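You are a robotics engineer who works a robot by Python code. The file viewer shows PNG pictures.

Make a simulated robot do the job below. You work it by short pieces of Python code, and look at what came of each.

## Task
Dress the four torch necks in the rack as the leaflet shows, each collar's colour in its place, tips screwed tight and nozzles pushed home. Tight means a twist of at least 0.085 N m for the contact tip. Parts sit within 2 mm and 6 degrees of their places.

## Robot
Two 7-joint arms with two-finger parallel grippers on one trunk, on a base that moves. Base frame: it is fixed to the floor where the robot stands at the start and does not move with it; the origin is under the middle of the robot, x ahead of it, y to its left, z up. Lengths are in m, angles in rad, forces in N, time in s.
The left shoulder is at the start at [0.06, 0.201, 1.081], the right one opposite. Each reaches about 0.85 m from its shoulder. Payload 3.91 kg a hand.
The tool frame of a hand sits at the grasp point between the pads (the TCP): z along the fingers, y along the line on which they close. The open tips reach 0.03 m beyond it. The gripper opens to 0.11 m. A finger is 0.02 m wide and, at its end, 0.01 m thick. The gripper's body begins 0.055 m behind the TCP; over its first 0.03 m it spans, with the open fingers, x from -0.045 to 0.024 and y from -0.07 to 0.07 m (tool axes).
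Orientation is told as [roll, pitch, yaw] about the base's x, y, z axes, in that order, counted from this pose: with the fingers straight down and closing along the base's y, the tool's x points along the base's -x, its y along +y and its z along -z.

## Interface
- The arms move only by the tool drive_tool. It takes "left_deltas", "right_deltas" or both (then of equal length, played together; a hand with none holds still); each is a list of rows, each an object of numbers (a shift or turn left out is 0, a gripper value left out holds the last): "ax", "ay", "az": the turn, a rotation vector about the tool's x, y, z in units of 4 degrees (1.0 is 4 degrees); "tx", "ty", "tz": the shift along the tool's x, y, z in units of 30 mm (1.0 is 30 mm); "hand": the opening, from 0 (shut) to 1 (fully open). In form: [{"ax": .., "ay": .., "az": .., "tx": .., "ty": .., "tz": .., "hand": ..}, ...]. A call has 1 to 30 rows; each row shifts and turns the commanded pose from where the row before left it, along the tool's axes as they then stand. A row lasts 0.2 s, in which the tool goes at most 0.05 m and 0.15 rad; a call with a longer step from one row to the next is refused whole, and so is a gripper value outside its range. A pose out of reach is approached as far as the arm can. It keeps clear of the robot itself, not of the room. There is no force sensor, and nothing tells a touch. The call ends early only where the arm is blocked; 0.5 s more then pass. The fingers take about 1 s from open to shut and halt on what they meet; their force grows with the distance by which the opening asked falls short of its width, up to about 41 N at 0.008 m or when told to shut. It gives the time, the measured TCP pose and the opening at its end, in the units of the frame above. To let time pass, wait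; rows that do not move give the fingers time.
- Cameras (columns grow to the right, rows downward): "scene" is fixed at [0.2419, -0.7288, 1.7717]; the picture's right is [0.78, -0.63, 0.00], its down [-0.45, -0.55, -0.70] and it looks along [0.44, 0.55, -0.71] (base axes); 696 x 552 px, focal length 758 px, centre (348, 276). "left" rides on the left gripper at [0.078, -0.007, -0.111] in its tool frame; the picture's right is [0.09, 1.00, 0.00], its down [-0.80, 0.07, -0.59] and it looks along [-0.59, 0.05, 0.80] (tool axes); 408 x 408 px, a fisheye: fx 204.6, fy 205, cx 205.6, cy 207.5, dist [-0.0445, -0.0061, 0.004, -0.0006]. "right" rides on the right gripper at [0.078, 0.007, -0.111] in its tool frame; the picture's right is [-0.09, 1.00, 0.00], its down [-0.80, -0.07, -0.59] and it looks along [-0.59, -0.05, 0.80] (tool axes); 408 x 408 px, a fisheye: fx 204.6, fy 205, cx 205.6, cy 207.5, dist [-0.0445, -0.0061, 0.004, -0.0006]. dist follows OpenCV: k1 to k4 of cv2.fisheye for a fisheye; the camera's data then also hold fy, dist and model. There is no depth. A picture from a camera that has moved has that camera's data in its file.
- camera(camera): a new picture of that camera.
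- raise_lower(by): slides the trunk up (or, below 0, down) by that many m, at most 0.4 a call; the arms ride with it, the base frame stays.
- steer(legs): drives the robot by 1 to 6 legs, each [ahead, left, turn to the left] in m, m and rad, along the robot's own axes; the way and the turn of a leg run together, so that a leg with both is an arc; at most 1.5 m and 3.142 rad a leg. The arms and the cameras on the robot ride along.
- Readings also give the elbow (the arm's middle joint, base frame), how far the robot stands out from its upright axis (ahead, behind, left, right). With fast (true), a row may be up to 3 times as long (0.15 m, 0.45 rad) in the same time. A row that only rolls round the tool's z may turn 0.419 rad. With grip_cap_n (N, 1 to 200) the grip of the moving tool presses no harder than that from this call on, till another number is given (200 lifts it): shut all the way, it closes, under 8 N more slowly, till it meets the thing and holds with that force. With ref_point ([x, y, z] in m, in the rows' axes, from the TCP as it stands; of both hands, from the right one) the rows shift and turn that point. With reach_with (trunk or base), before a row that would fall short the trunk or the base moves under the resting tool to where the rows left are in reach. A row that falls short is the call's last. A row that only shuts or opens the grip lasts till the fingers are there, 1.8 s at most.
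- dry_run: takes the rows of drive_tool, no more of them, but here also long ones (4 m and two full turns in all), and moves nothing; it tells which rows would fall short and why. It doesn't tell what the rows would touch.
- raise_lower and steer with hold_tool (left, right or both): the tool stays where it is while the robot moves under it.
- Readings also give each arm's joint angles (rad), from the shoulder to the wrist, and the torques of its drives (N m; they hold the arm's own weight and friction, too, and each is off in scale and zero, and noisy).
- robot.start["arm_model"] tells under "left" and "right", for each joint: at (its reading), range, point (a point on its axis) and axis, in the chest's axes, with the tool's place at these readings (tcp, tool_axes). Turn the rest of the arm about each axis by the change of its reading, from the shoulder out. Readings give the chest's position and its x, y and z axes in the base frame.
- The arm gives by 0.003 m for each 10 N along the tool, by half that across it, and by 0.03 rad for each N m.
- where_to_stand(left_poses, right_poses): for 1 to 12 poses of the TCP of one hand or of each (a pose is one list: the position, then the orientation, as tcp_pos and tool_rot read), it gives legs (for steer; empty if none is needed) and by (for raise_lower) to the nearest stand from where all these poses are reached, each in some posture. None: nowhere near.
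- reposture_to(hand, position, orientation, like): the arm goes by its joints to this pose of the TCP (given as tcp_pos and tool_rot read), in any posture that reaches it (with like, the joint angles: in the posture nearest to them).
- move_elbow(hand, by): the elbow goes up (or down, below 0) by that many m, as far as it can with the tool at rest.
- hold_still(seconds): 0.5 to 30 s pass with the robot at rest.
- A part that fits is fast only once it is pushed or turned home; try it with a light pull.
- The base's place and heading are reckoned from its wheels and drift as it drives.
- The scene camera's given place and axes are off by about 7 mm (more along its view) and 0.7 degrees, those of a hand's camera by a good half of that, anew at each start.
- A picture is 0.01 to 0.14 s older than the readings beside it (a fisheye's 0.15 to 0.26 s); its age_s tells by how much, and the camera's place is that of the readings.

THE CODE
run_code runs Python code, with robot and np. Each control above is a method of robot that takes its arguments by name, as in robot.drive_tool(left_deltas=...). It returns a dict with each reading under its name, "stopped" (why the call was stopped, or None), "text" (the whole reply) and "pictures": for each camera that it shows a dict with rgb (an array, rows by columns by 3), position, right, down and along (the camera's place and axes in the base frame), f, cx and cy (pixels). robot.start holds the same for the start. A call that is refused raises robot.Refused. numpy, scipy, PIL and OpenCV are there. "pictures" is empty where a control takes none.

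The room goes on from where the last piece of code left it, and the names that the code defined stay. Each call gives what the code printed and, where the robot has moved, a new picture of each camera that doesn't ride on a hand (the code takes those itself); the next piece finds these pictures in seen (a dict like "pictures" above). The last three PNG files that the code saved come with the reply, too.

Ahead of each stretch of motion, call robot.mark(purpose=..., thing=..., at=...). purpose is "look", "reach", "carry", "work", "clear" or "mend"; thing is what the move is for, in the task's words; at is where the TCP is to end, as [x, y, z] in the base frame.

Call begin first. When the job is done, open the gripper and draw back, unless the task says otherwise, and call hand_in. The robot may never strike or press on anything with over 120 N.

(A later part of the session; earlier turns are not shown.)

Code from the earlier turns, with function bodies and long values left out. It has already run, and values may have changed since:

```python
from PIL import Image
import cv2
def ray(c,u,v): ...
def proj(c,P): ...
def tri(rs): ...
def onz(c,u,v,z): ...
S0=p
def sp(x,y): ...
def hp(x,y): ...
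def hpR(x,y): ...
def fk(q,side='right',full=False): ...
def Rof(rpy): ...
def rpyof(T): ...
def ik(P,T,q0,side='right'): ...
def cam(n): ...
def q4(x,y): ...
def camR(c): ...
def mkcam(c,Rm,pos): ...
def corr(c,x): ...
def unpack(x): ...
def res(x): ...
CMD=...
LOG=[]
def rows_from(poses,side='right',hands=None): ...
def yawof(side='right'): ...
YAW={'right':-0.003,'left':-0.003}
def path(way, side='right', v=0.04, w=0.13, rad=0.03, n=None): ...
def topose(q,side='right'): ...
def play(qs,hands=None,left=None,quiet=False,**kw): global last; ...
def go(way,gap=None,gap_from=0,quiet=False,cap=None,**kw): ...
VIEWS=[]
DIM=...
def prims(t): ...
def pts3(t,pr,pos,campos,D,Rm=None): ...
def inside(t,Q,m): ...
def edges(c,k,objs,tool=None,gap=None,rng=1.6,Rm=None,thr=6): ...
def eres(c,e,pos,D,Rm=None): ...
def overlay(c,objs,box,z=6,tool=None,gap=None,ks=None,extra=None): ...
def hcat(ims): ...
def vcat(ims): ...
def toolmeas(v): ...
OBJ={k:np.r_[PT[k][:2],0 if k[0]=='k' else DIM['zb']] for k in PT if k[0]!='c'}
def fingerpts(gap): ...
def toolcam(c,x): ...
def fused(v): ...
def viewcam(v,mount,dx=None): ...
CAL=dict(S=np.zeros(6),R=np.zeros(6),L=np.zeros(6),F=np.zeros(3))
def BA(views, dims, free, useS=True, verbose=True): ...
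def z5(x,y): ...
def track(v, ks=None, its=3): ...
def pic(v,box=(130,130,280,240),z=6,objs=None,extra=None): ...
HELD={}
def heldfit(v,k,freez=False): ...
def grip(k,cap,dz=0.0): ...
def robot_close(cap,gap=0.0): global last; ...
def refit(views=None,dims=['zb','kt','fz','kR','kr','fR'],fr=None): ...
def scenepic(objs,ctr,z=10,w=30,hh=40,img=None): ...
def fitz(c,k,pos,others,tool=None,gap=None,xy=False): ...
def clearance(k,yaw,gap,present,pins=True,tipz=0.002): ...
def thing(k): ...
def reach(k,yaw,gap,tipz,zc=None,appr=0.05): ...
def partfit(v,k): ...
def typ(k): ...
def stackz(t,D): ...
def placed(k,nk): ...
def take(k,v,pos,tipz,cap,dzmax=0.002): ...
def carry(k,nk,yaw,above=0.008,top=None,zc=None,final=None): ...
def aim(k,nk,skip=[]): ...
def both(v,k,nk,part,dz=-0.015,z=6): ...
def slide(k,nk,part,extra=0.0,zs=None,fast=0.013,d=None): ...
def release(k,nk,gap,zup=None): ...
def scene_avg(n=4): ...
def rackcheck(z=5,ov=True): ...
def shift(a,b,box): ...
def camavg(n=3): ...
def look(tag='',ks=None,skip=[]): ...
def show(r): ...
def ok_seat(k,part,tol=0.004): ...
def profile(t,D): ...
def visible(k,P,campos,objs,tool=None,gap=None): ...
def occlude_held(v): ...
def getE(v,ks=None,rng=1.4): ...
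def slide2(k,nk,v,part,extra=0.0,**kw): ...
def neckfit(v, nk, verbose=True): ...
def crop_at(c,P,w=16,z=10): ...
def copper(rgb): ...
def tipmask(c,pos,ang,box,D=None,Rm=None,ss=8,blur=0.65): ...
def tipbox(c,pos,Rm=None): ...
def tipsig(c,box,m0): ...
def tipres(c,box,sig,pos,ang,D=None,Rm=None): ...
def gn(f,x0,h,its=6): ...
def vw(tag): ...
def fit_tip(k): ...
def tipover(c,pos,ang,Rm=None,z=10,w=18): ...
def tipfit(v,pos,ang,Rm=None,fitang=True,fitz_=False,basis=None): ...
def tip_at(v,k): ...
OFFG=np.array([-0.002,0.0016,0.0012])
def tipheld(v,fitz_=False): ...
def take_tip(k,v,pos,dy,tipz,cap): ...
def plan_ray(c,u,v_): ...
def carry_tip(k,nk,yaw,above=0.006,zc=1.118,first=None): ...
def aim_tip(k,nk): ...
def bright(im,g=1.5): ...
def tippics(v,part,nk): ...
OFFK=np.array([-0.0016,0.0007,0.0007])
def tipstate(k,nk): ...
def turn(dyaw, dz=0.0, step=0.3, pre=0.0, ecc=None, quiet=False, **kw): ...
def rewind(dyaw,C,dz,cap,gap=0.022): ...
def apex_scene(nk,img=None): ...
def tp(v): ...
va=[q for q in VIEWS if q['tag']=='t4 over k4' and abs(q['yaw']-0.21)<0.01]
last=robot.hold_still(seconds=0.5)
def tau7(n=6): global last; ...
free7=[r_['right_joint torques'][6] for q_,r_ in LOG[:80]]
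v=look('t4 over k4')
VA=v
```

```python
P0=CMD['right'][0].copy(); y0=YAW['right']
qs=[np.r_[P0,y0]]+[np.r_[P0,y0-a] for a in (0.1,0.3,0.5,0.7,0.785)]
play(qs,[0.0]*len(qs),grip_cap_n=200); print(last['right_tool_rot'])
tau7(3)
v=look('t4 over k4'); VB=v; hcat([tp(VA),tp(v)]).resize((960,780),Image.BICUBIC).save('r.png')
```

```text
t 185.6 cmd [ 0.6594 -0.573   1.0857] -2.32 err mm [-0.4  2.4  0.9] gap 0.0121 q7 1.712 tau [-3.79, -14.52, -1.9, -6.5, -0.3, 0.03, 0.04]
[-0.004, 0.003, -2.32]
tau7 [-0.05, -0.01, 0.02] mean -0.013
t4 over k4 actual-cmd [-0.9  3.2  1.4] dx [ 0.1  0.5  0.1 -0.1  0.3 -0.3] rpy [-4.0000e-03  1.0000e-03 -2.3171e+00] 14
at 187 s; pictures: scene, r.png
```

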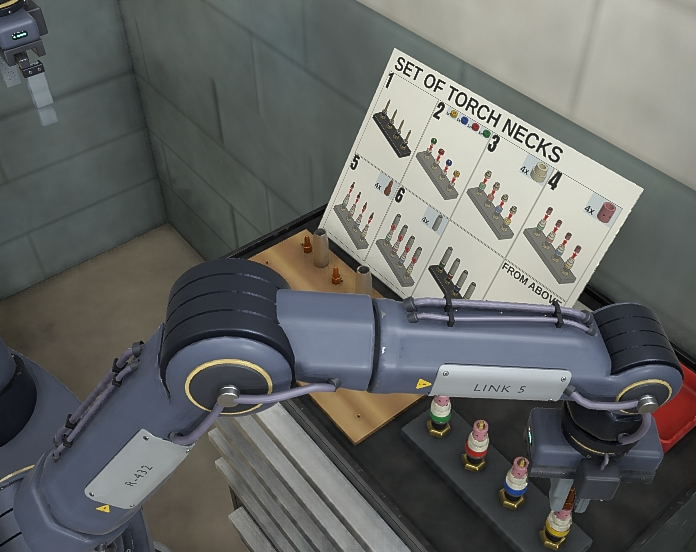

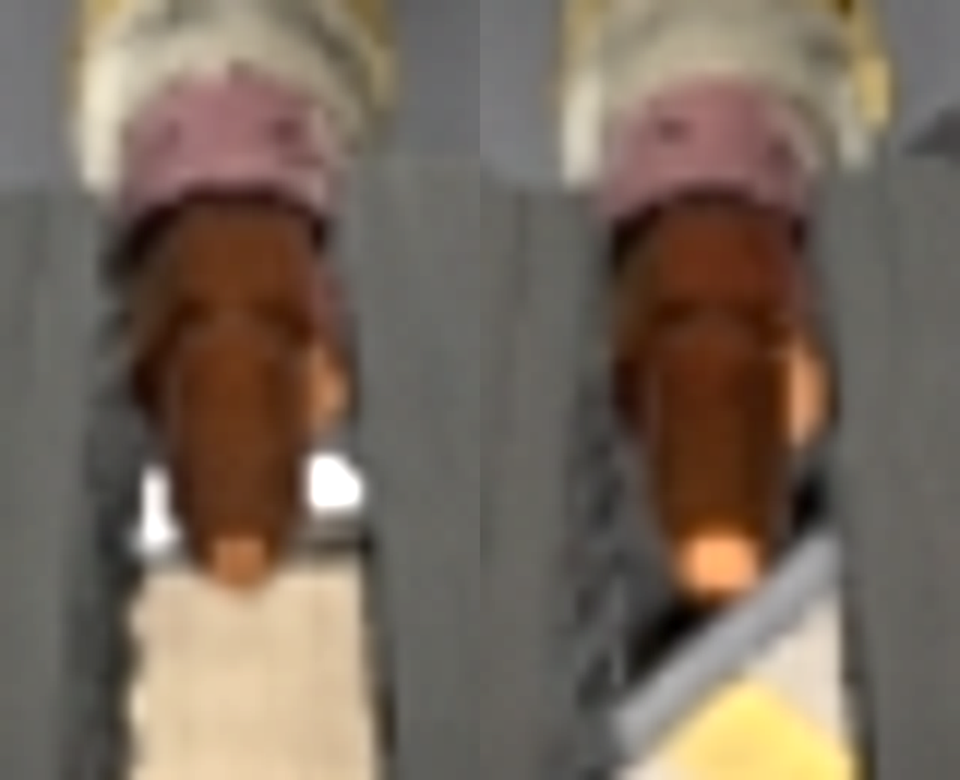

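```python
def creep(n=5,step=0.02,first=None):
    P0=CMD['right'][0].copy(); y0=YAW['right']; t0=last['time']
    r=play([np.r_[P0,y0-step*(i+1)] for i in range(n)],quiet=True)
    lag=(r['right_tool_rot'][2]-YAW['right']+np.pi)%(2*np.pi)-np.pi
    print('yaw',round(YAW['right'],3),'dt',round(r['time']-t0,2),'lag',round(lag,3),'tau7',r['right_joint torques'][6],'gap',r['right_finger_gap']); return r
creep(5,0.02); creep(5,0.01); creep(5,0.005)
v=look('t4 over k4'); hcat([tp(VB),tp(v)]).resize((960,780),Image.BICUBIC).save('r.png')
```

```text
yaw -2.42 dt 1.2 lag 0.004 tau7 0.05 gap 0.0121
yaw -2.47 dt 1.1 lag 0.006 tau7 0.05 gap 0.0121
yaw -2.495 dt 1.1 lag 0.005 tau7 0.05 gap 0.0121
t4 over k4 actual-cmd [-1.3  3.1  1.2] dx [-0.7  0.2  0.2  0.5  0.9  1.4] rpy [-4.0000e-03 -2.2000e-03 -2.4881e+00] 15
at 190 s; pictures: scene, r.png
```

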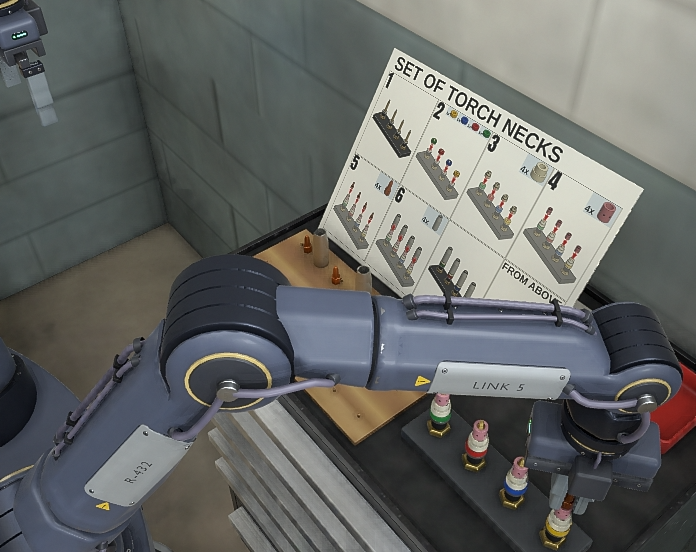

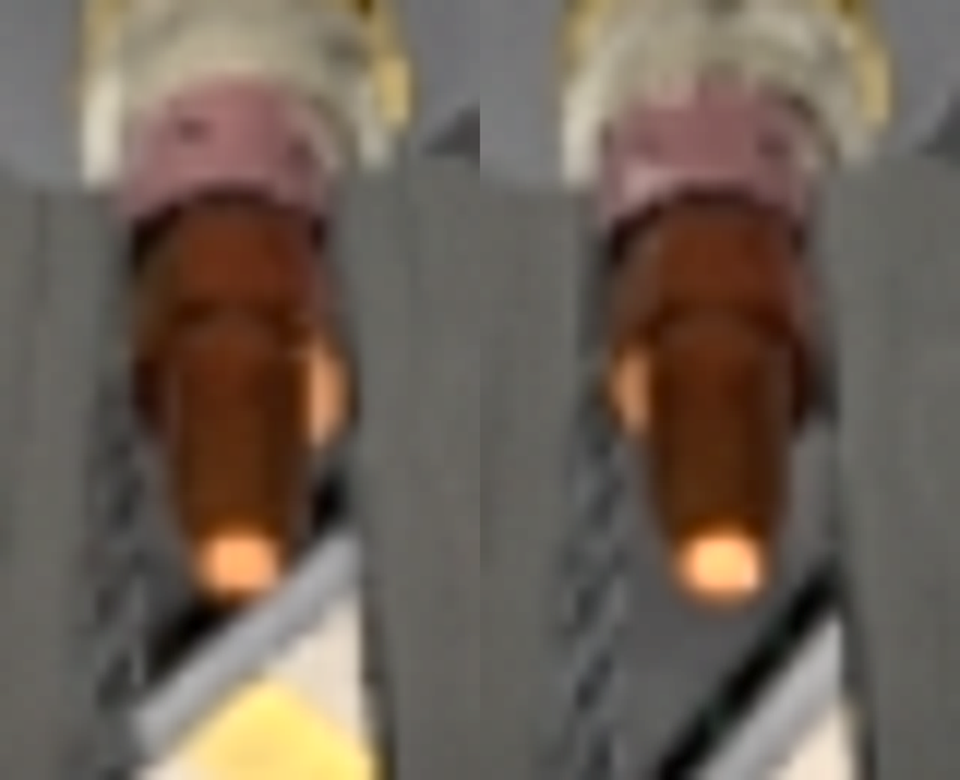

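```python
last=robot.hold_still(seconds=0.5); VC=look('t4 over k4'); SC=scene_avg(8)
def hexview(v,z=12,box=(190,160,220,198)):
    a=v['c']['rgb'][box[1]:box[3],box[0]:box[2]].astype(np.float32)
    a=cv2.resize(a,None,fx=z,fy=z,interpolation=cv2.INTER_CUBIC); r_=np.log(np.clip(a[...,0],20,255))
    g=np.clip((r_-np.log(32))/(np.log(110)-np.log(32)),0,1); return Image.fromarray((g*255).astype(np.uint8)).convert('RGB')
prev=[q for q in VIEWS if q['tag']=='t4 over k4' and abs(q['yaw']+1.535)<0.01]
a=hcat([hexview(q) for q in [prev[1],VA,VB,VC]])
b=bright(overlay(SC,{},(553,483,587,521),12),1.6)
vcat([a,b]).save('r.png')
```

```text
t4 over k4 actual-cmd [-0.8  3.1  1.3] dx [-0.3  0.2  0.4 -0.3  0.7 -1.3] rpy [-0.0032 -0.0025 -2.4917] 15
at 191 s; pictures: scene, r.png
```

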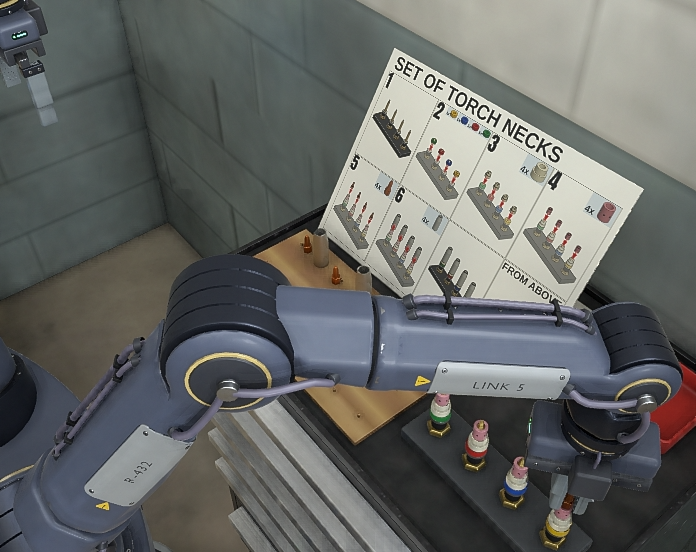

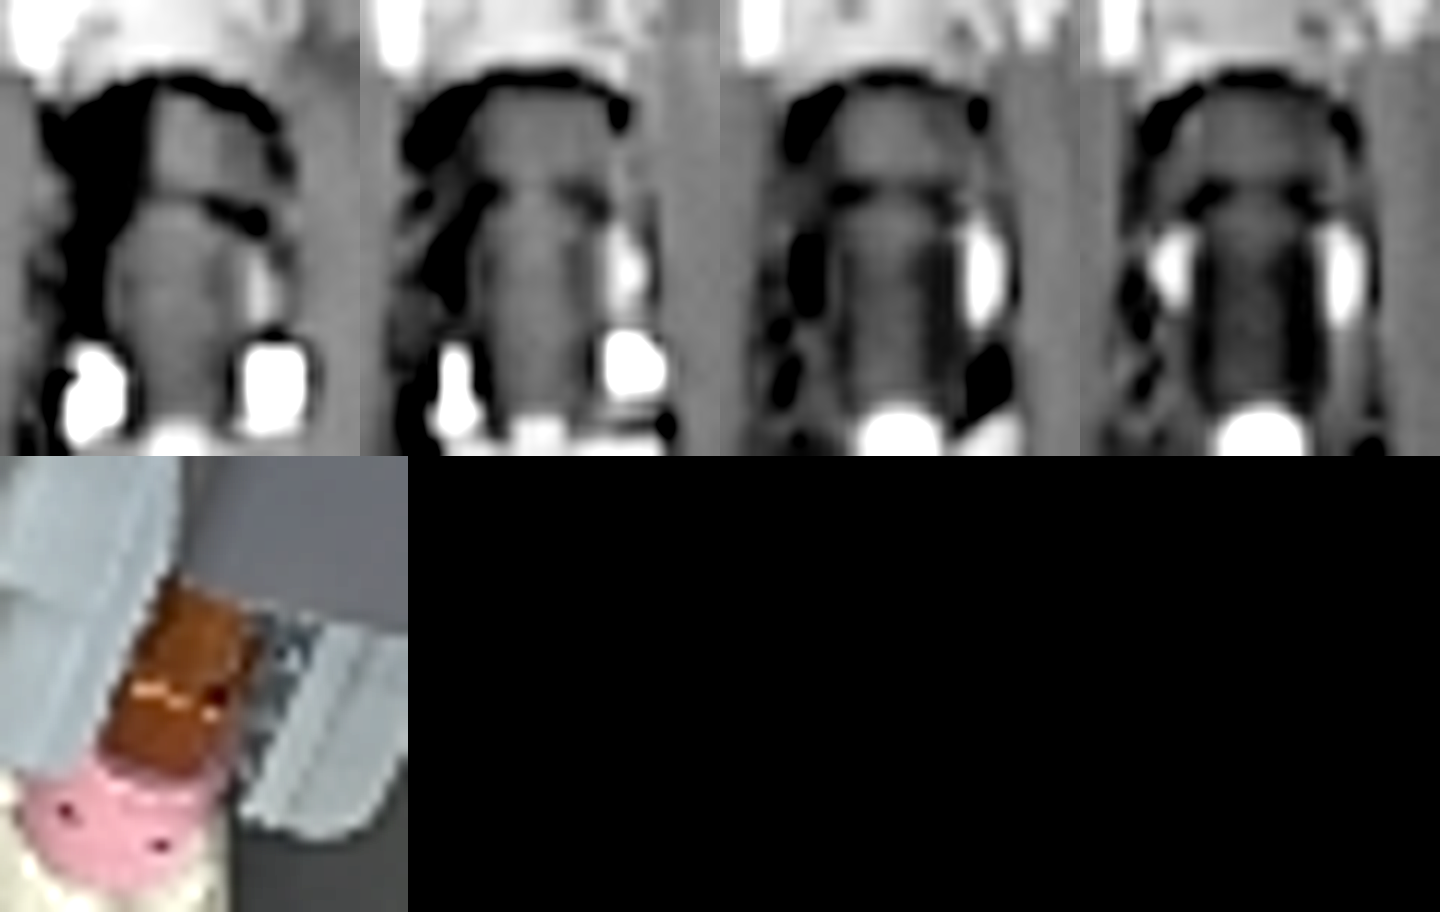

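```python
def tighten(da,cap=None):
    P0=CMD['right'][0].copy(); y0=YAW['right']; tail=[0.06,0.02,0.01,0.01]; main=da-sum(tail); n=int(np.ceil(main/0.2))
    st=np.cumsum([main/n]*n+tail); t0=last['time']
    r=play([np.r_[P0,y0-a] for a in st],quiet=True,**({} if cap is None else dict(grip_cap_n=cap)))
    lag=(r['right_tool_rot'][2]-YAW['right']+np.pi)%(2*np.pi)-np.pi
    print('yaw',round(YAW['right'],3),'q7',r['right_joint angles'][6],'dt',round(r['time']-t0-0.2*len(st),2),'lag',round(lag,3),'tau',r['right_joint torques'],'gap',r['right_finger_gap']); return r
tighten(0.70)
VD=look('t4 over k4'); SD=scene_avg(6)
hcat([hexview(VC),hexview(VD),bright(overlay(SD,{},(553,483,587,521),12),1.6)]).save('r.png')
```

```text
yaw -3.195 q7 2.52 dt 0.1 lag 0.003 tau [-4.09, -13.59, -2.66, -6.51, -0.26, 0.11, 0.06] gap 0.0121
t4 over k4 actual-cmd [-1.7  3.3  0.3] dx [-0.9  0.1 -0.7  0.2  0.5  1.8] rpy [-2.3000e-03 -1.4000e-03  3.0926e+00] 15
at 193 s; pictures: scene, r.png
```

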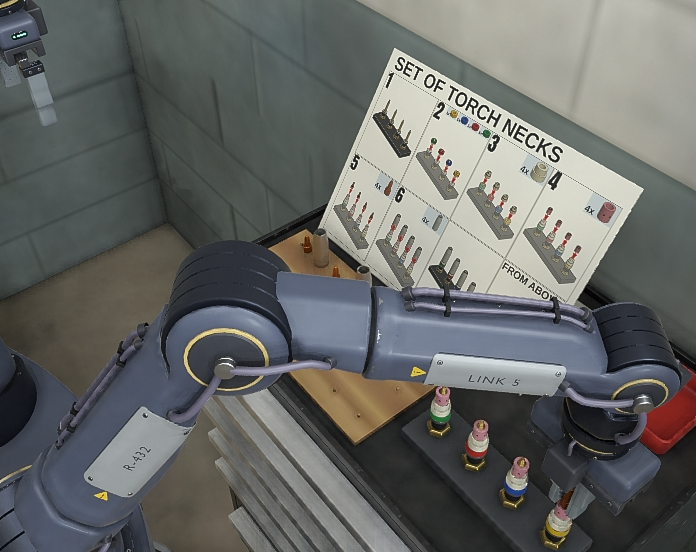

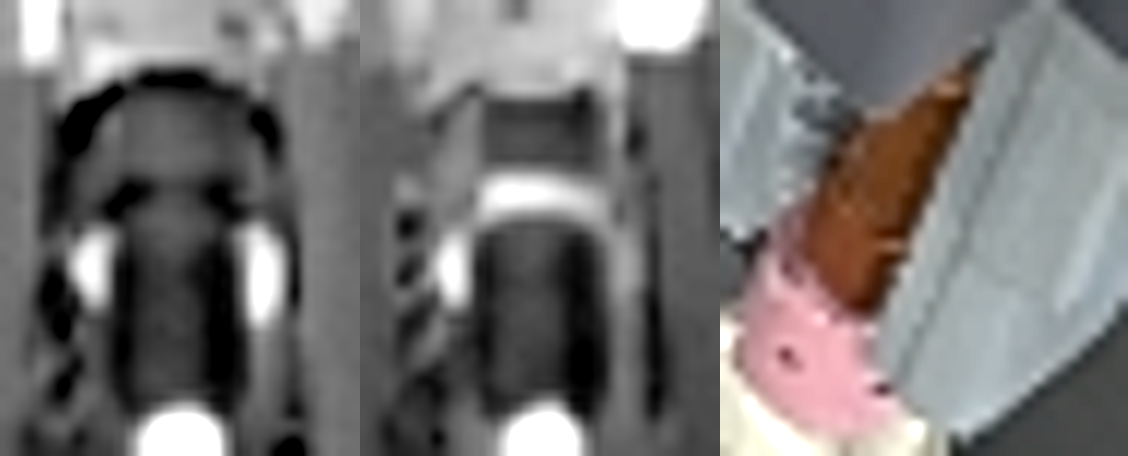

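```python
qs,hs=rewind(np.radians(315),np.array([0.6594,-0.5733]),0.0012,25)
play(qs,hs,grip_cap_n=25)
v=look('t4 regrip'); H0=v
def stroke(da,dz=0.0,step=0.3):
    P0=CMD['right'][0].copy(); y0=YAW['right']; tail=[0.12,0.03]; main=da-sum(tail); n=int(np.ceil(main/step+0.3)); w=np.ones(n); w[0]=0.7
    st=np.cumsum(list(w/w.sum()*main)+tail)
    r=play([np.r_[P0[:2],P0[2]-dz*min(1,2*a/da),y0-a] for a in st],quiet=True)
    lag=(r['right_tool_rot'][2]-YAW['right']+np.pi)%(2*np.pi)-np.pi
    print('yaw',round(YAW['right'],3),'q7',r['right_joint angles'][6],'lag',round(lag,3),'tau',r['right_joint torques'],'gap',r['right_finger_gap'],'z err',round((r['right_tcp_pos'][2]-CMD['right'][0][2])*1e3,1)); return r
stroke(YAW['right']-0.21,0.0008)
v=look('t4 over k4'); print(apex_scene('k4'))
hcat([hexview(H0),hexview(v),bright(scenepic({},np.r_[OBJ['k4'][:2],1.06],z=9,w=18,hh=26),1.3)]).save('r.png')
```

```text
t 197.3 cmd [ 0.6594 -0.5733  1.0869] 2.303 err mm [0.1 2.  0.6] gap 0.0121 q7 -2.667 tau [-2.95, -16.99, 1.03, -5.06, -0.07, 0.54, -0.05]
t4 regrip actual-cmd [0.1 2.3 1.7] dx [ 0.4  0.4  0.3  0.5 -0.   0.2] rpy [-0.0026 -0.0034  2.3117] 5
yaw 0.21 q7 -0.665 lag -0.004 tau [-3.93, -13.5, -0.23, -6.59, -0.11, -0.32, 0.07] gap 0.0121 z err 2.6
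t4 over k4 actual-cmd [-2.6  3.   1.2] dx [-0.6  0.4 -1.1 -1.8 -0.1  6.5] rpy [0.0016 0.0033 0.2131] 15
(np.float64(1.0518422772371745), np.float64(0.00032817823815164986), np.float64(5.617675914206489))
at 199 s; pictures: scene, r.png
```

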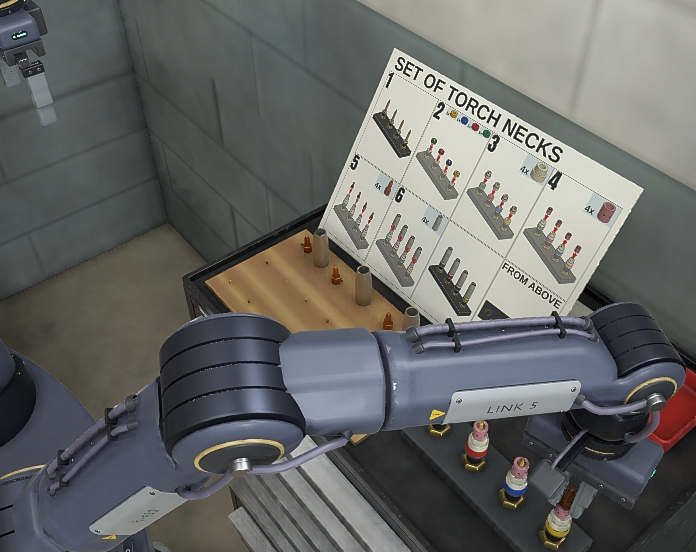

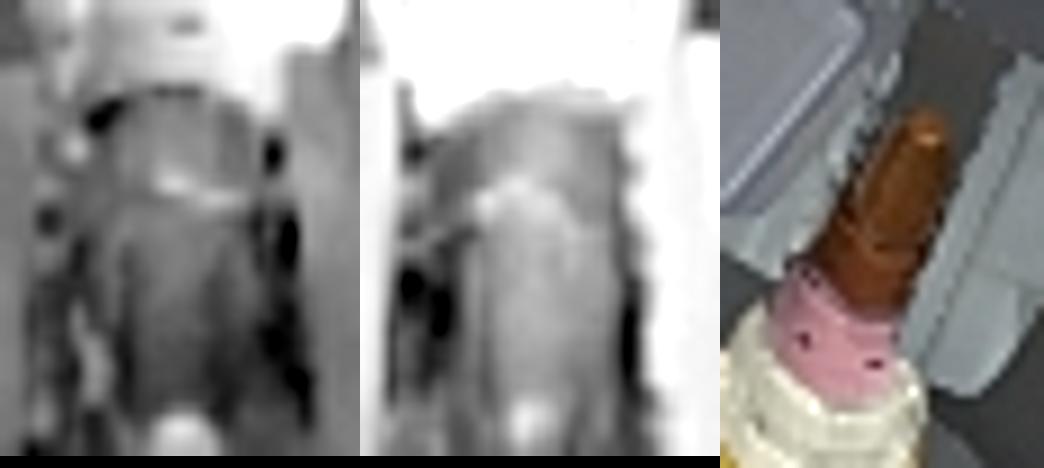

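```python
ims=[]
for i in range(2):
    r=stroke(1.745,0.0002); v=look('t4 over k4'); ims+=[hexview(v),tp(v)]
    if r['right_joint torques'][6]>0.13 or r['right_finger_gap']>0.0124: break
hcat(ims).save('r.png')
```

```text
yaw -1.535 q7 0.977 lag 0.002 tau [-2.92, -14.45, -2.1, -7.08, -0.54, -0.38, 0.12] gap 0.0121 z err 3.1
t4 over k4 actual-cmd [-1.9  4.3  2.5] dx [-0.5 -0.2 -0.  -0.3 -0.6  2.7] rpy [-0.0036  0.0067 -1.5305] 11
yaw -3.28 q7 2.594 lag 0.008 tau [-4.52, -13.89, -2.17, -6.5, 0.07, -0.57, 0.09] gap 0.0127 z err 2.3
t4 over k4 actual-cmd [-2.7  3.2  1.4] dx [-1.4 -0.5 -1.   0.1  0.1  2. ] rpy [-2.7000e-03 -4.7000e-03  3.0122e+00] 14
at 203 s; pictures: scene, r.png
```

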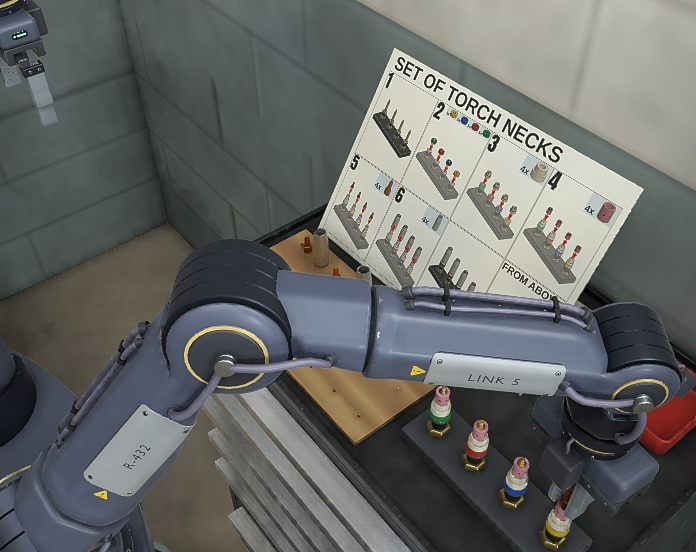

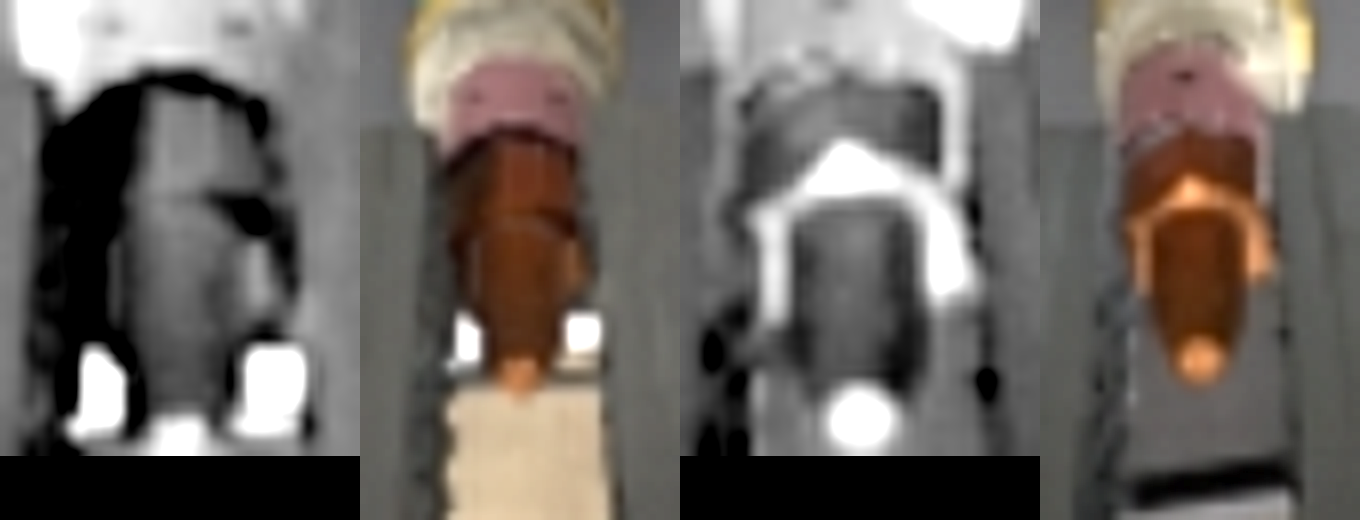

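```python
for i in range(3): creep(4,0.02)
v=look('t4 over k4'); VE=v
hcat([hexview(VIEWS[-2]),hexview(v),tp(v)]).save('r.png')
```

```text
yaw -3.36 dt 1.0 lag 0.007 tau7 0.13 gap 0.0128
yaw -3.44 dt 1.1 lag 0.002 tau7 -0.03 gap 0.0128
yaw -3.52 dt 1.1 lag 0.007 tau7 0.12 gap 0.013
t4 over k4 actual-cmd [-2.1  3.5  0.3] dx [-1.5  0.4 -1.9 -0.4  0.5  4.3] rpy [-0.0072 -0.0043  2.7738] 15
at 206 s; pictures: scene, r.png
```

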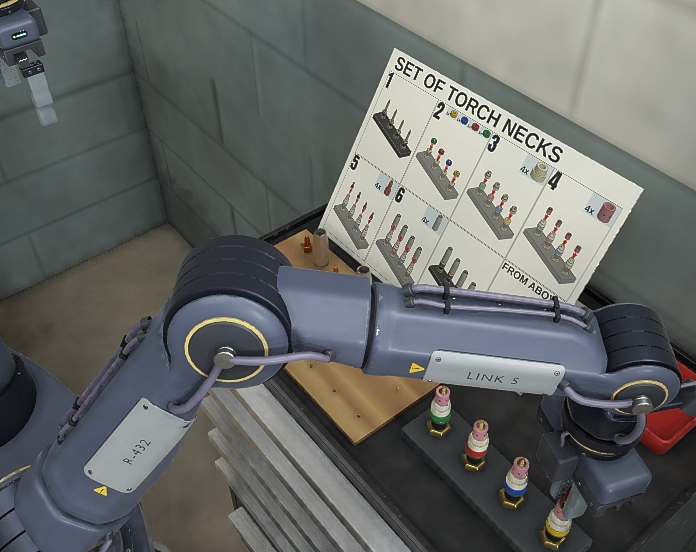

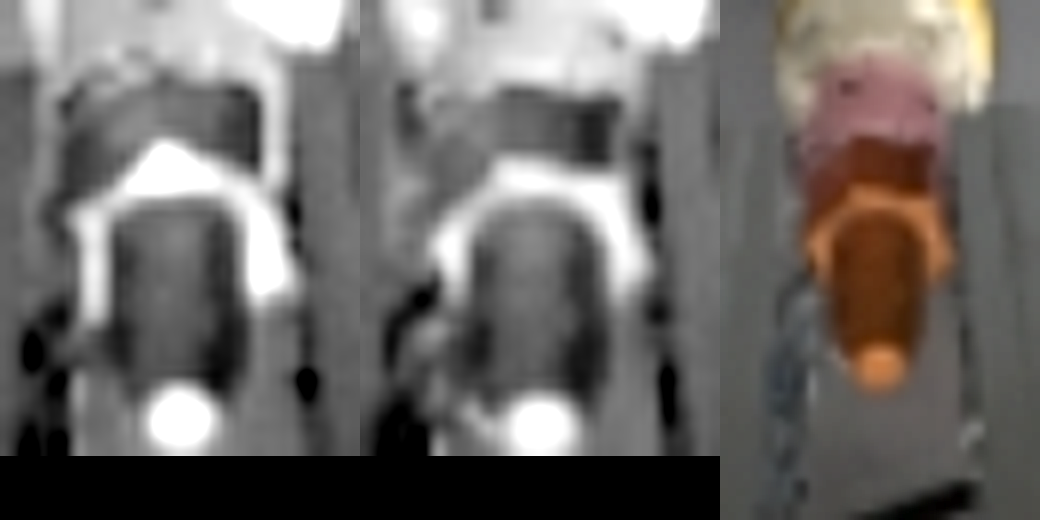

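```python
qs,hs=rewind(np.radians(105),np.array([0.6592,-0.5733]),0.0008,200)
play(qs,hs,grip_cap_n=200)
v=look('t4 regrip'); ims=[hexview(v)]
for i in range(7):
    P0=CMD['right'][0].copy(); y0=YAW['right']
    r=play([np.r_[P0,y0-a] for a in (0.06,0.11,0.13)],quiet=True)
    lag=(r['right_tool_rot'][2]-YAW['right']+np.pi)%(2*np.pi)-np.pi
    print('yaw',round(YAW['right'],3),'lag',round(lag,3),'tau',r['right_joint torques'][4:],'gap',r['right_finger_gap'])
    if i in(2,6): ims.append(hexview(look('t4 over k4')))
    if r['right_joint torques'][6]>0.24: break
hcat(ims).save('r.png')
```

```text
t 209.3 cmd [ 0.6592 -0.5733  1.0865] -1.687 err mm [-0.3  3.1  1.8] gap 0.0123 q7 1.124 tau [-4.56, -13.06, -0.43, -4.96, 0.12, 0.14, 0.08]
t4 regrip actual-cmd [-1.   2.   2.7] dx [-0.1 -0.8  0.7  0.1 -0.1  1.4] rpy [ 1.0000e-03 -4.5000e-03 -1.6849e+00] 12
yaw -1.817 lag 0.007 tau [0.17, 0.05, 0.19] gap 0.0123
yaw -1.947 lag 0.015 tau [0.44, 0.0, 0.21] gap 0.0123
yaw -2.077 lag 0.016 tau [0.53, -0.18, 0.23] gap 0.0123
t4 over k4 actual-cmd [-1.9  2.5  3.2] dx [-0.4 -0.2  1.3  0.1 -0.2  1.4] rpy [-1.6000e-03 -6.1000e-03 -2.0605e+00] 13
yaw -2.207 lag 0.013 tau [0.55, -0.16, 0.19] gap 0.0123
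yaw -2.337 lag 0.012 tau [0.54, -0.09, 0.2] gap 0.0123
yaw -2.467 lag 0.01 tau [0.43, -0.62, 0.21] gap 0.0124
yaw -2.597 lag 0.009 tau [0.34, -0.52, 0.23] gap 0.0126
t4 over k4 actual-cmd [-2.1  2.6  2. ] dx [-0.3  0.  -0.1  0.5  0.3  3.5] rpy [-0.0063 -0.0062 -2.5834] 14
at 215 s; pictures: scene, r.png
```

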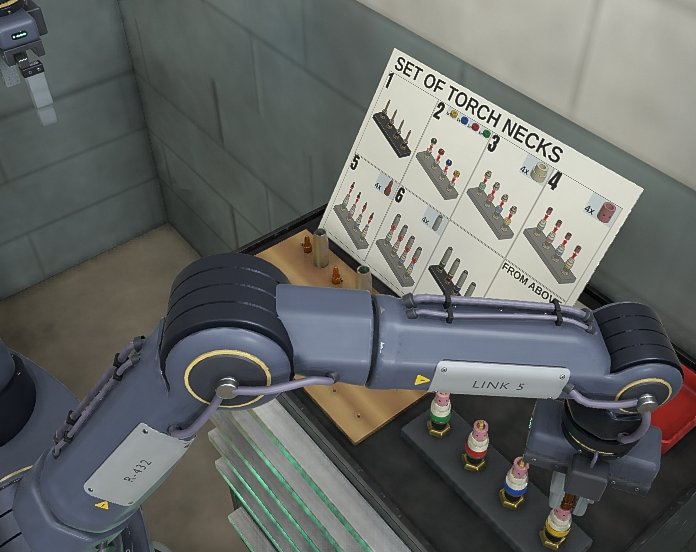

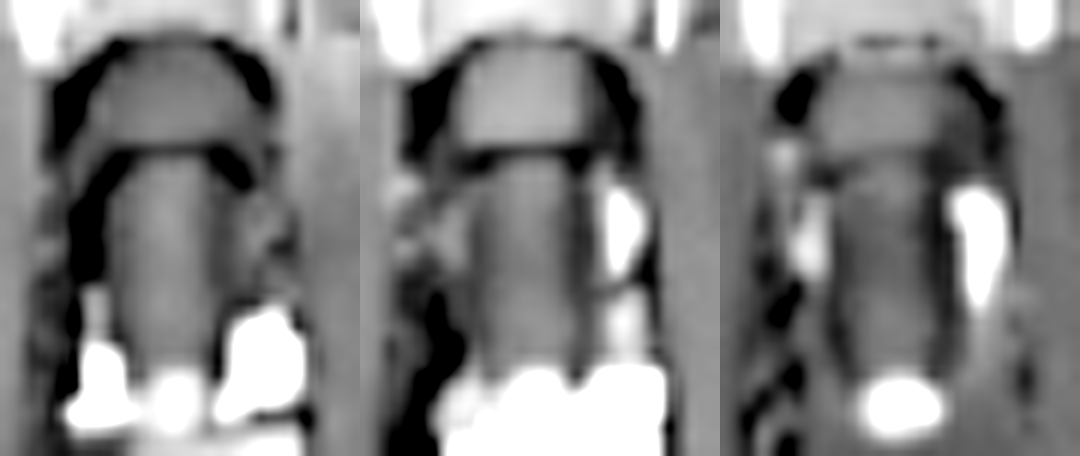

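```python
def release_tip(k,nk,gap=0.024,yaw_to=None,zup=1.134):
    P0=CMD['right'][0].copy(); y=YAW['right']
    robot.mark(purpose='clear',thing=thing(k),at=[round(P0[0],4),round(P0[1],4),zup])
    way=[[P0[0],P0[1],zup,y if yaw_to is None else yaw_to]]
    qs=[np.r_[P0,y]]+path(way,v=0.03,w=0.145)
    play(qs,[gap]*len(qs),quiet=True); placed(k,nk)
release_tip('t4','k4',yaw_to=YAW['right']+0.4)
s=scene_avg(4); print(apex_scene('k4',s))
hcat([overlay(s,{},(290,215,470,400),4),overlay(S0,{},(290,215,470,400),4),bright(overlay(s,{},(535,475,590,552),9),1.3)]).save('r.png')
```

```text
(np.float64(1.0525268112962343), np.float64(0.0001814097875655925), np.float64(2.811402396891999))
at 217 s; pictures: scene, r.png
```

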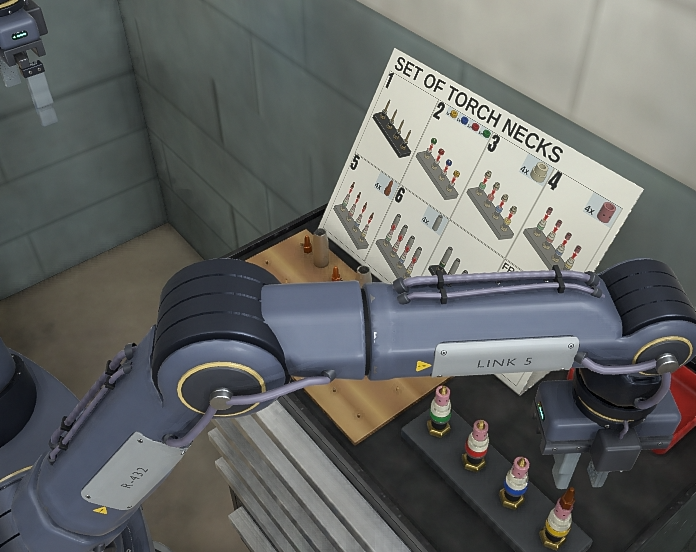

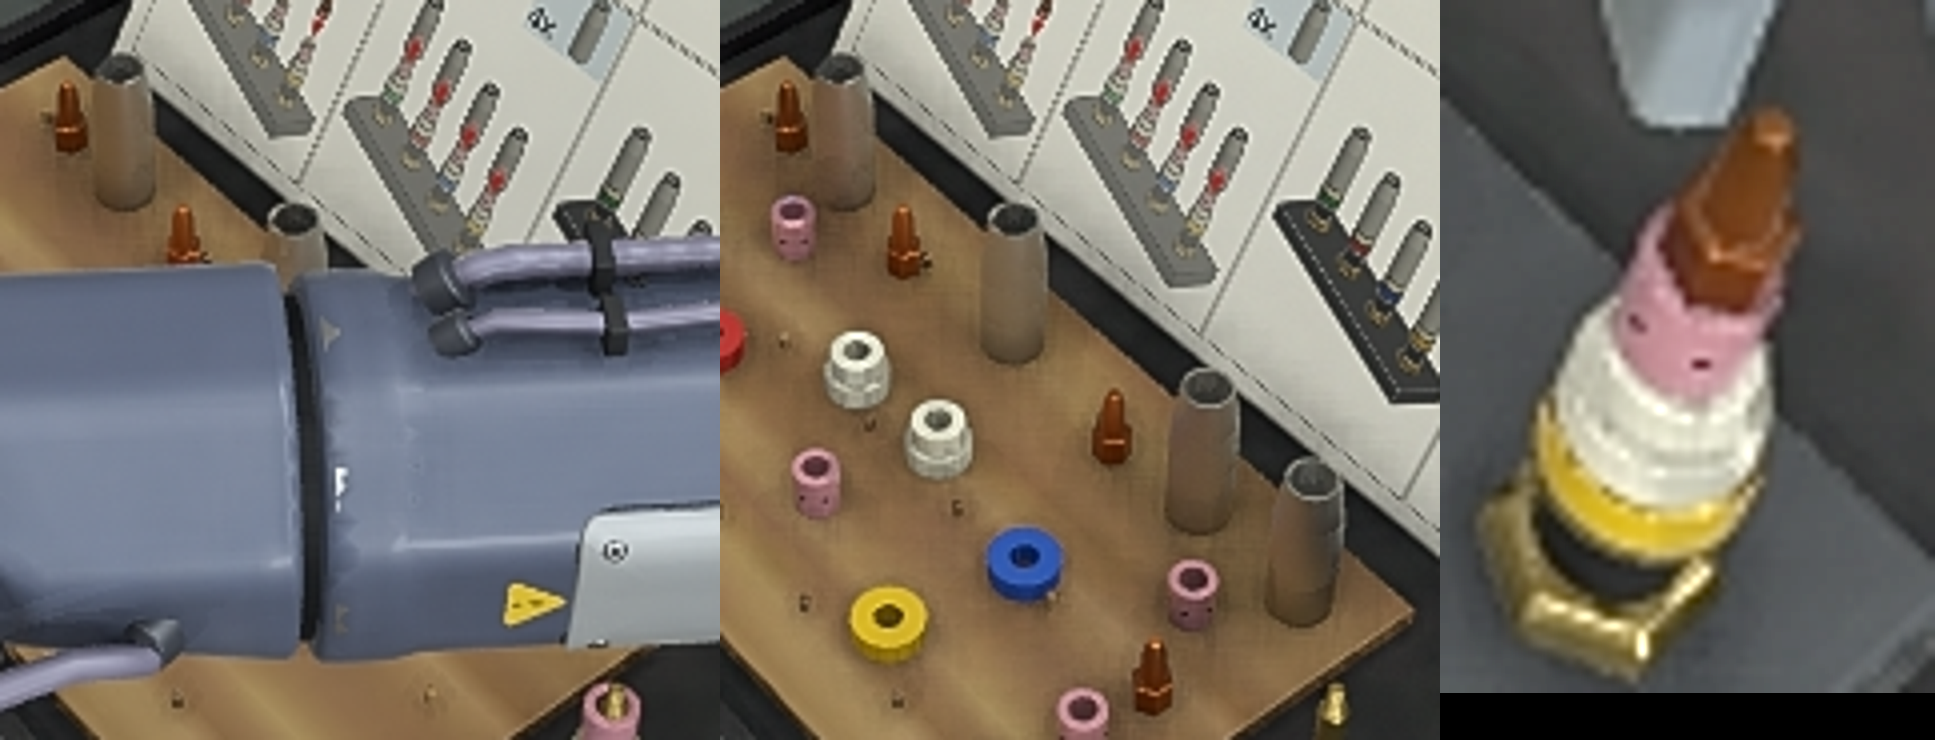

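```python
def reach_turn(k,yaw,gap,tipz,zc=None,ztop=1.085):
    P0=CMD['right'][0].copy(); g=np.r_[OBJ[k][:2],DIM['zb']+0.03+tipz]; t=g-OFFG; y0=YAW['right']
    robot.mark(purpose='reach',thing=thing(k),at=g.round(4).tolist())
    zc=P0[2] if zc is None else zc
    fr=np.clip((-0.355-P0[1])/(t[1]-P0[1]),0.05,0.9)
    way=[[P0[0]+fr*(t[0]-P0[0]),P0[1]+fr*(t[1]-P0[1]),zc,y0+fr*(yaw-y0)],[t[0],t[1],ztop,yaw],[t[0],t[1],t[2]+0.02,yaw]]
    for w in (0.3,0.145):
        qs=path(way,v=0.042,w=w,rad=0.02)[:-1]+[np.r_[t[:2],t[2]+dz,yaw] for dz in (0.02,0.007,0.0,0.0)]
        try:
            if len(qs)<=30: play(qs,[gap]*len(qs))
            else: play(qs[:20],[gap]*20); play(qs[20:])
            break
        except robot.Refused as e: print('refused',str(e)[:200])
    return look('at '+k)
OFFG=np.array([-0.002,0.002,0.0008])
v=reach_turn('t3',np.radians(83.7),0.024,0.0035)
pos,ang,dy=tip_at(v,'t3')
hcat([tipover(viewcam(v,CAL['R'])[0],pos,ang,z=7,w=36),pic(v,(110,110,300,240),4)]).save('r.png')
```

```text
refused row 1 steps farther than a row can; nothing moved
t 221.6 cmd [ 0.7109 -0.3083  1.1165] 0.579 err mm [-3.   2.   1.1] gap 0.0235 q7 -0.414 tau [-4.59, -13.86, 0.99, -5.85, 0.09, 0.06, 0.0]
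t 224.0 cmd [ 0.7273 -0.2243  0.9997] 1.461 err mm [-4.1  2.5 -0.9] gap 0.0235 q7 -1.047 tau [-5.51, -15.96, 1.59, -5.03, 0.02, -0.02, 0.04]
at t3 actual-cmd [-2.2  1.8  0.2] dx [0.7 0.1 0.2 0.4 0.1 0.2] rpy [ 3.4000e-03 -8.0000e-04  1.4648e+00] 2
t3 seen-map [-0.16 -0.43  0.  ] in tool [ 0.23 -0.2  32.94] flats off deg 3.2 err 15.0
at 224 s; pictures: scene, r.png
```

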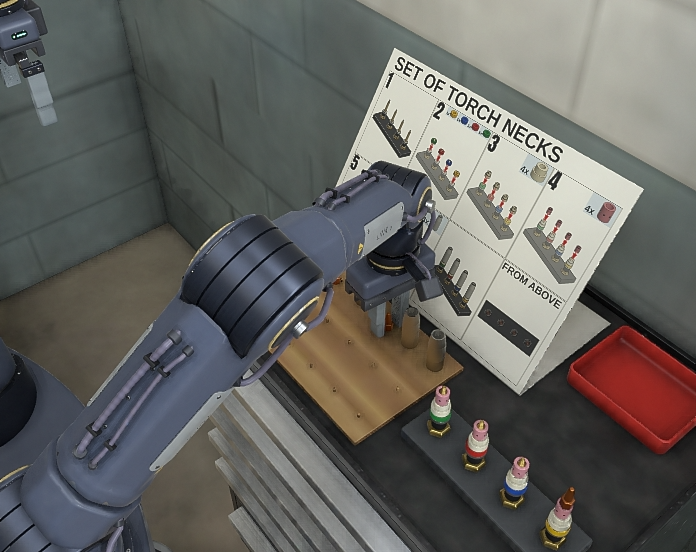

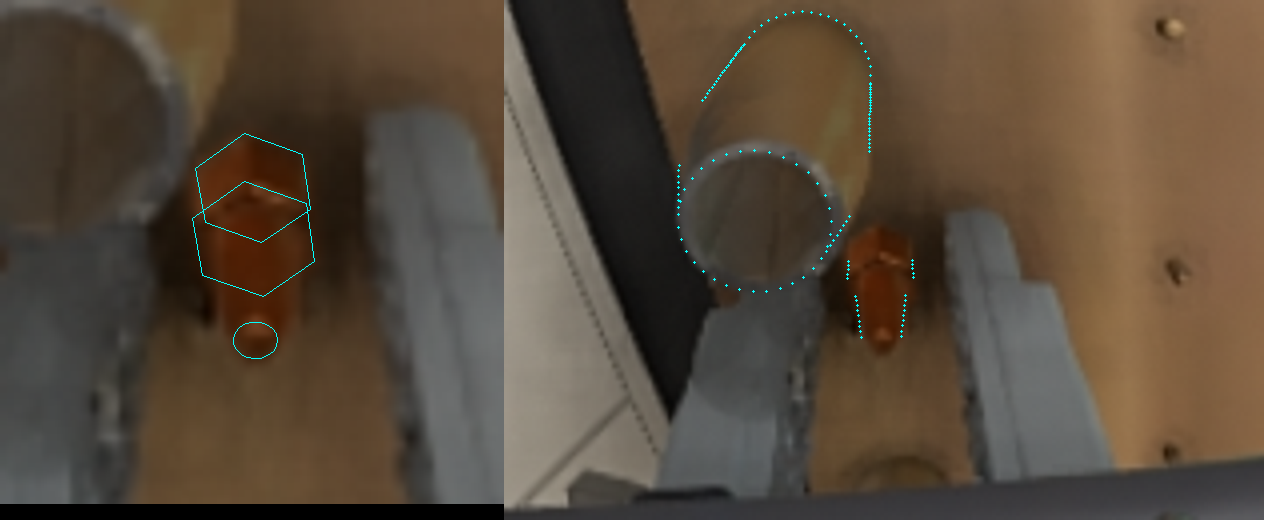

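```python
def carry_tip(k,nk,yaw,above=0.004,zc=1.118):
    P0=CMD['right'][0].copy(); y0=YAW['right']; n=OBJ[nk]; T=Rof([0,0,yaw]); h=T@HELD['p']
    hov=np.r_[n[:2],DIM['kt']+above]-h-OFFK
    robot.mark(purpose='carry',thing=thing(k),at=(np.r_[n[:2],1.057]-h).round(4).tolist())
    fr=np.clip((-0.355-P0[1])/(hov[1]-P0[1]),0.15,0.85)
    way=[[P0[0],P0[1],1.09,y0],[P0[0]+min(1,1.3*fr)*(hov[0]-P0[0]),P0[1]+fr*(hov[1]-P0[1]),zc,y0+fr*(yaw-y0)],[hov[0],hov[1],zc,yaw],np.r_[hov,yaw]]
    qs=path(way,v=0.043,w=0.14,rad=0.02); qs[-1][2]+=0.003
    play(qs+[np.r_[hov,yaw],np.r_[hov,yaw]])
    return aim_tip(k,nk)
v=take_tip('t3',v,pos,0.0,0.003,25)
OFFK=np.array([-0.0014,0.0018,0.0003])
v,part,nk=carry_tip('t3','k3',2.5)
tippics(v,part,'k3').save('r.png')
```

```text
t 225.3 cmd [ 0.7273 -0.2245  0.9998] 1.461 err mm [-2.8  2.1  0.8] gap 0.0124 q7 -1.049 tau [-5.32, -16.02, 1.97, -5.69, 0.12, 0.07, -0.03]
gripped t3 actual-cmd [-2.5  1.6  0.7] dx [-0.2 -0.1 -0.4  0.5 -0.6  0.1] rpy [ 7.8000e-03 -3.0000e-04  1.4643e+00] 2
tip in tool mm [-1.05  0.34 33.5 ] flats off 1.9 err 37.4
t 228.6 cmd [ 0.6612 -0.5125  1.1004] 2.5 err mm [-2.3  1.9  0.5] gap 0.0124 q7 -2.707 tau [-4.57, -14.43, 1.9, -6.07, 0.03, 0.07, 0.02]
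t3 over k3 actual-cmd [-1.6  0.8  0.2] dx [ 0.  -0.2 -0.3 -0.2  0.3 -0.7] rpy [2.0000e-04 4.0000e-04 2.4993e+00] 13
tip in tool mm [-0.75  0.16 33.5 ] flats off -1.3 err 23.4
k3 seen-map mm [-0.17 -0.06]
tip bottom z 1.0671 tip-neck(map) mm [ 0.11 -1.02] tip-neck(seen) [ 0.28 -0.97]
at 229 s; pictures: scene, r.png
```

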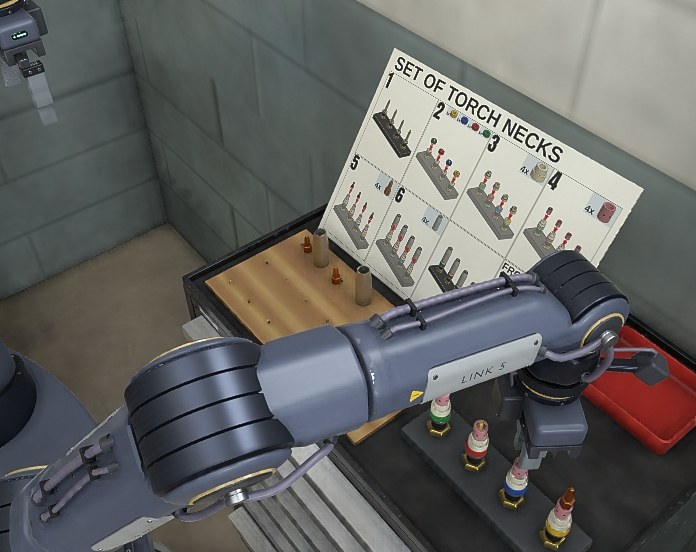

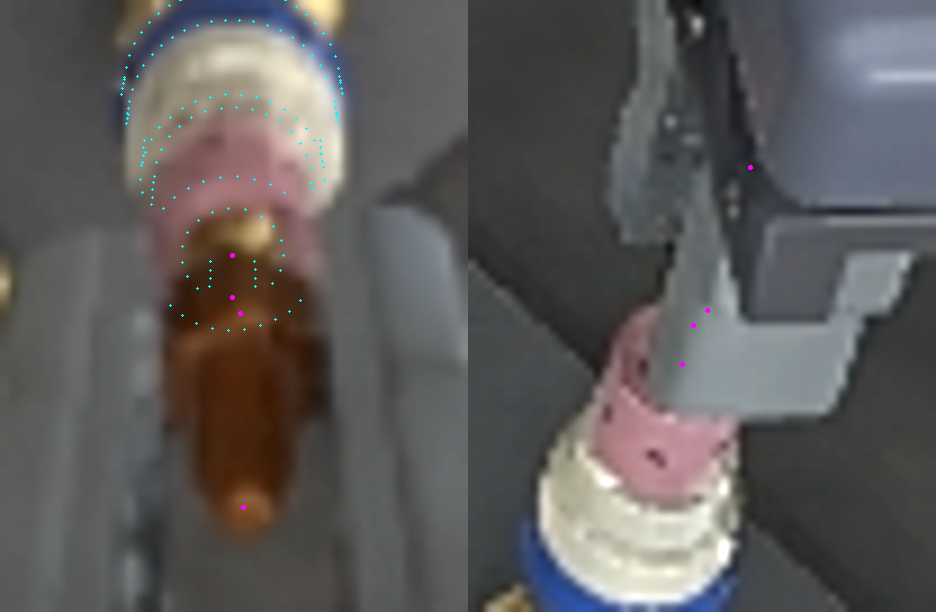

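```python
def put_tip(k,nk,part,n):
    P0=CMD['right'][0].copy(); d=(0.5*(OBJ[nk]+n)-part)[:2]; y=YAW['right']; D=part[2]-1.0562
    play([np.r_[P0[:2]+d,P0[2]-z,y] for z in (0.0012,0.003,0.0052,0.0075,D-0.0008,D)])
    v,part=tipstate(k,nk); return v,part
v,part=put_tip('t3','k3',part,nk)
tippics(v,part,'k3').save('r.png')
```

```text
t 230.3 cmd [ 0.661  -0.5115  1.0895] 2.5 err mm [-2.7  1.1  0.6] gap 0.0125 q7 -2.697 tau [-5.42, -15.1, 3.29, -6.0, 0.54, -0.49, 0.0]
t3 over k3 actual-cmd [-1.3  1.4  1.1] dx [ 0.3  0.   0.5 -0.1  0.  -0.4] rpy [ 0.0036 -0.0028  2.4993] 13
tip in tool mm [-0.04  0.23 33.5 ] flats off -2.5 err 20.0
tool z 1.0906 tip bottom z 1.0571 tip-neck mm [ 0.62 -0.  ]
at 230 s; pictures: scene, r.png
```

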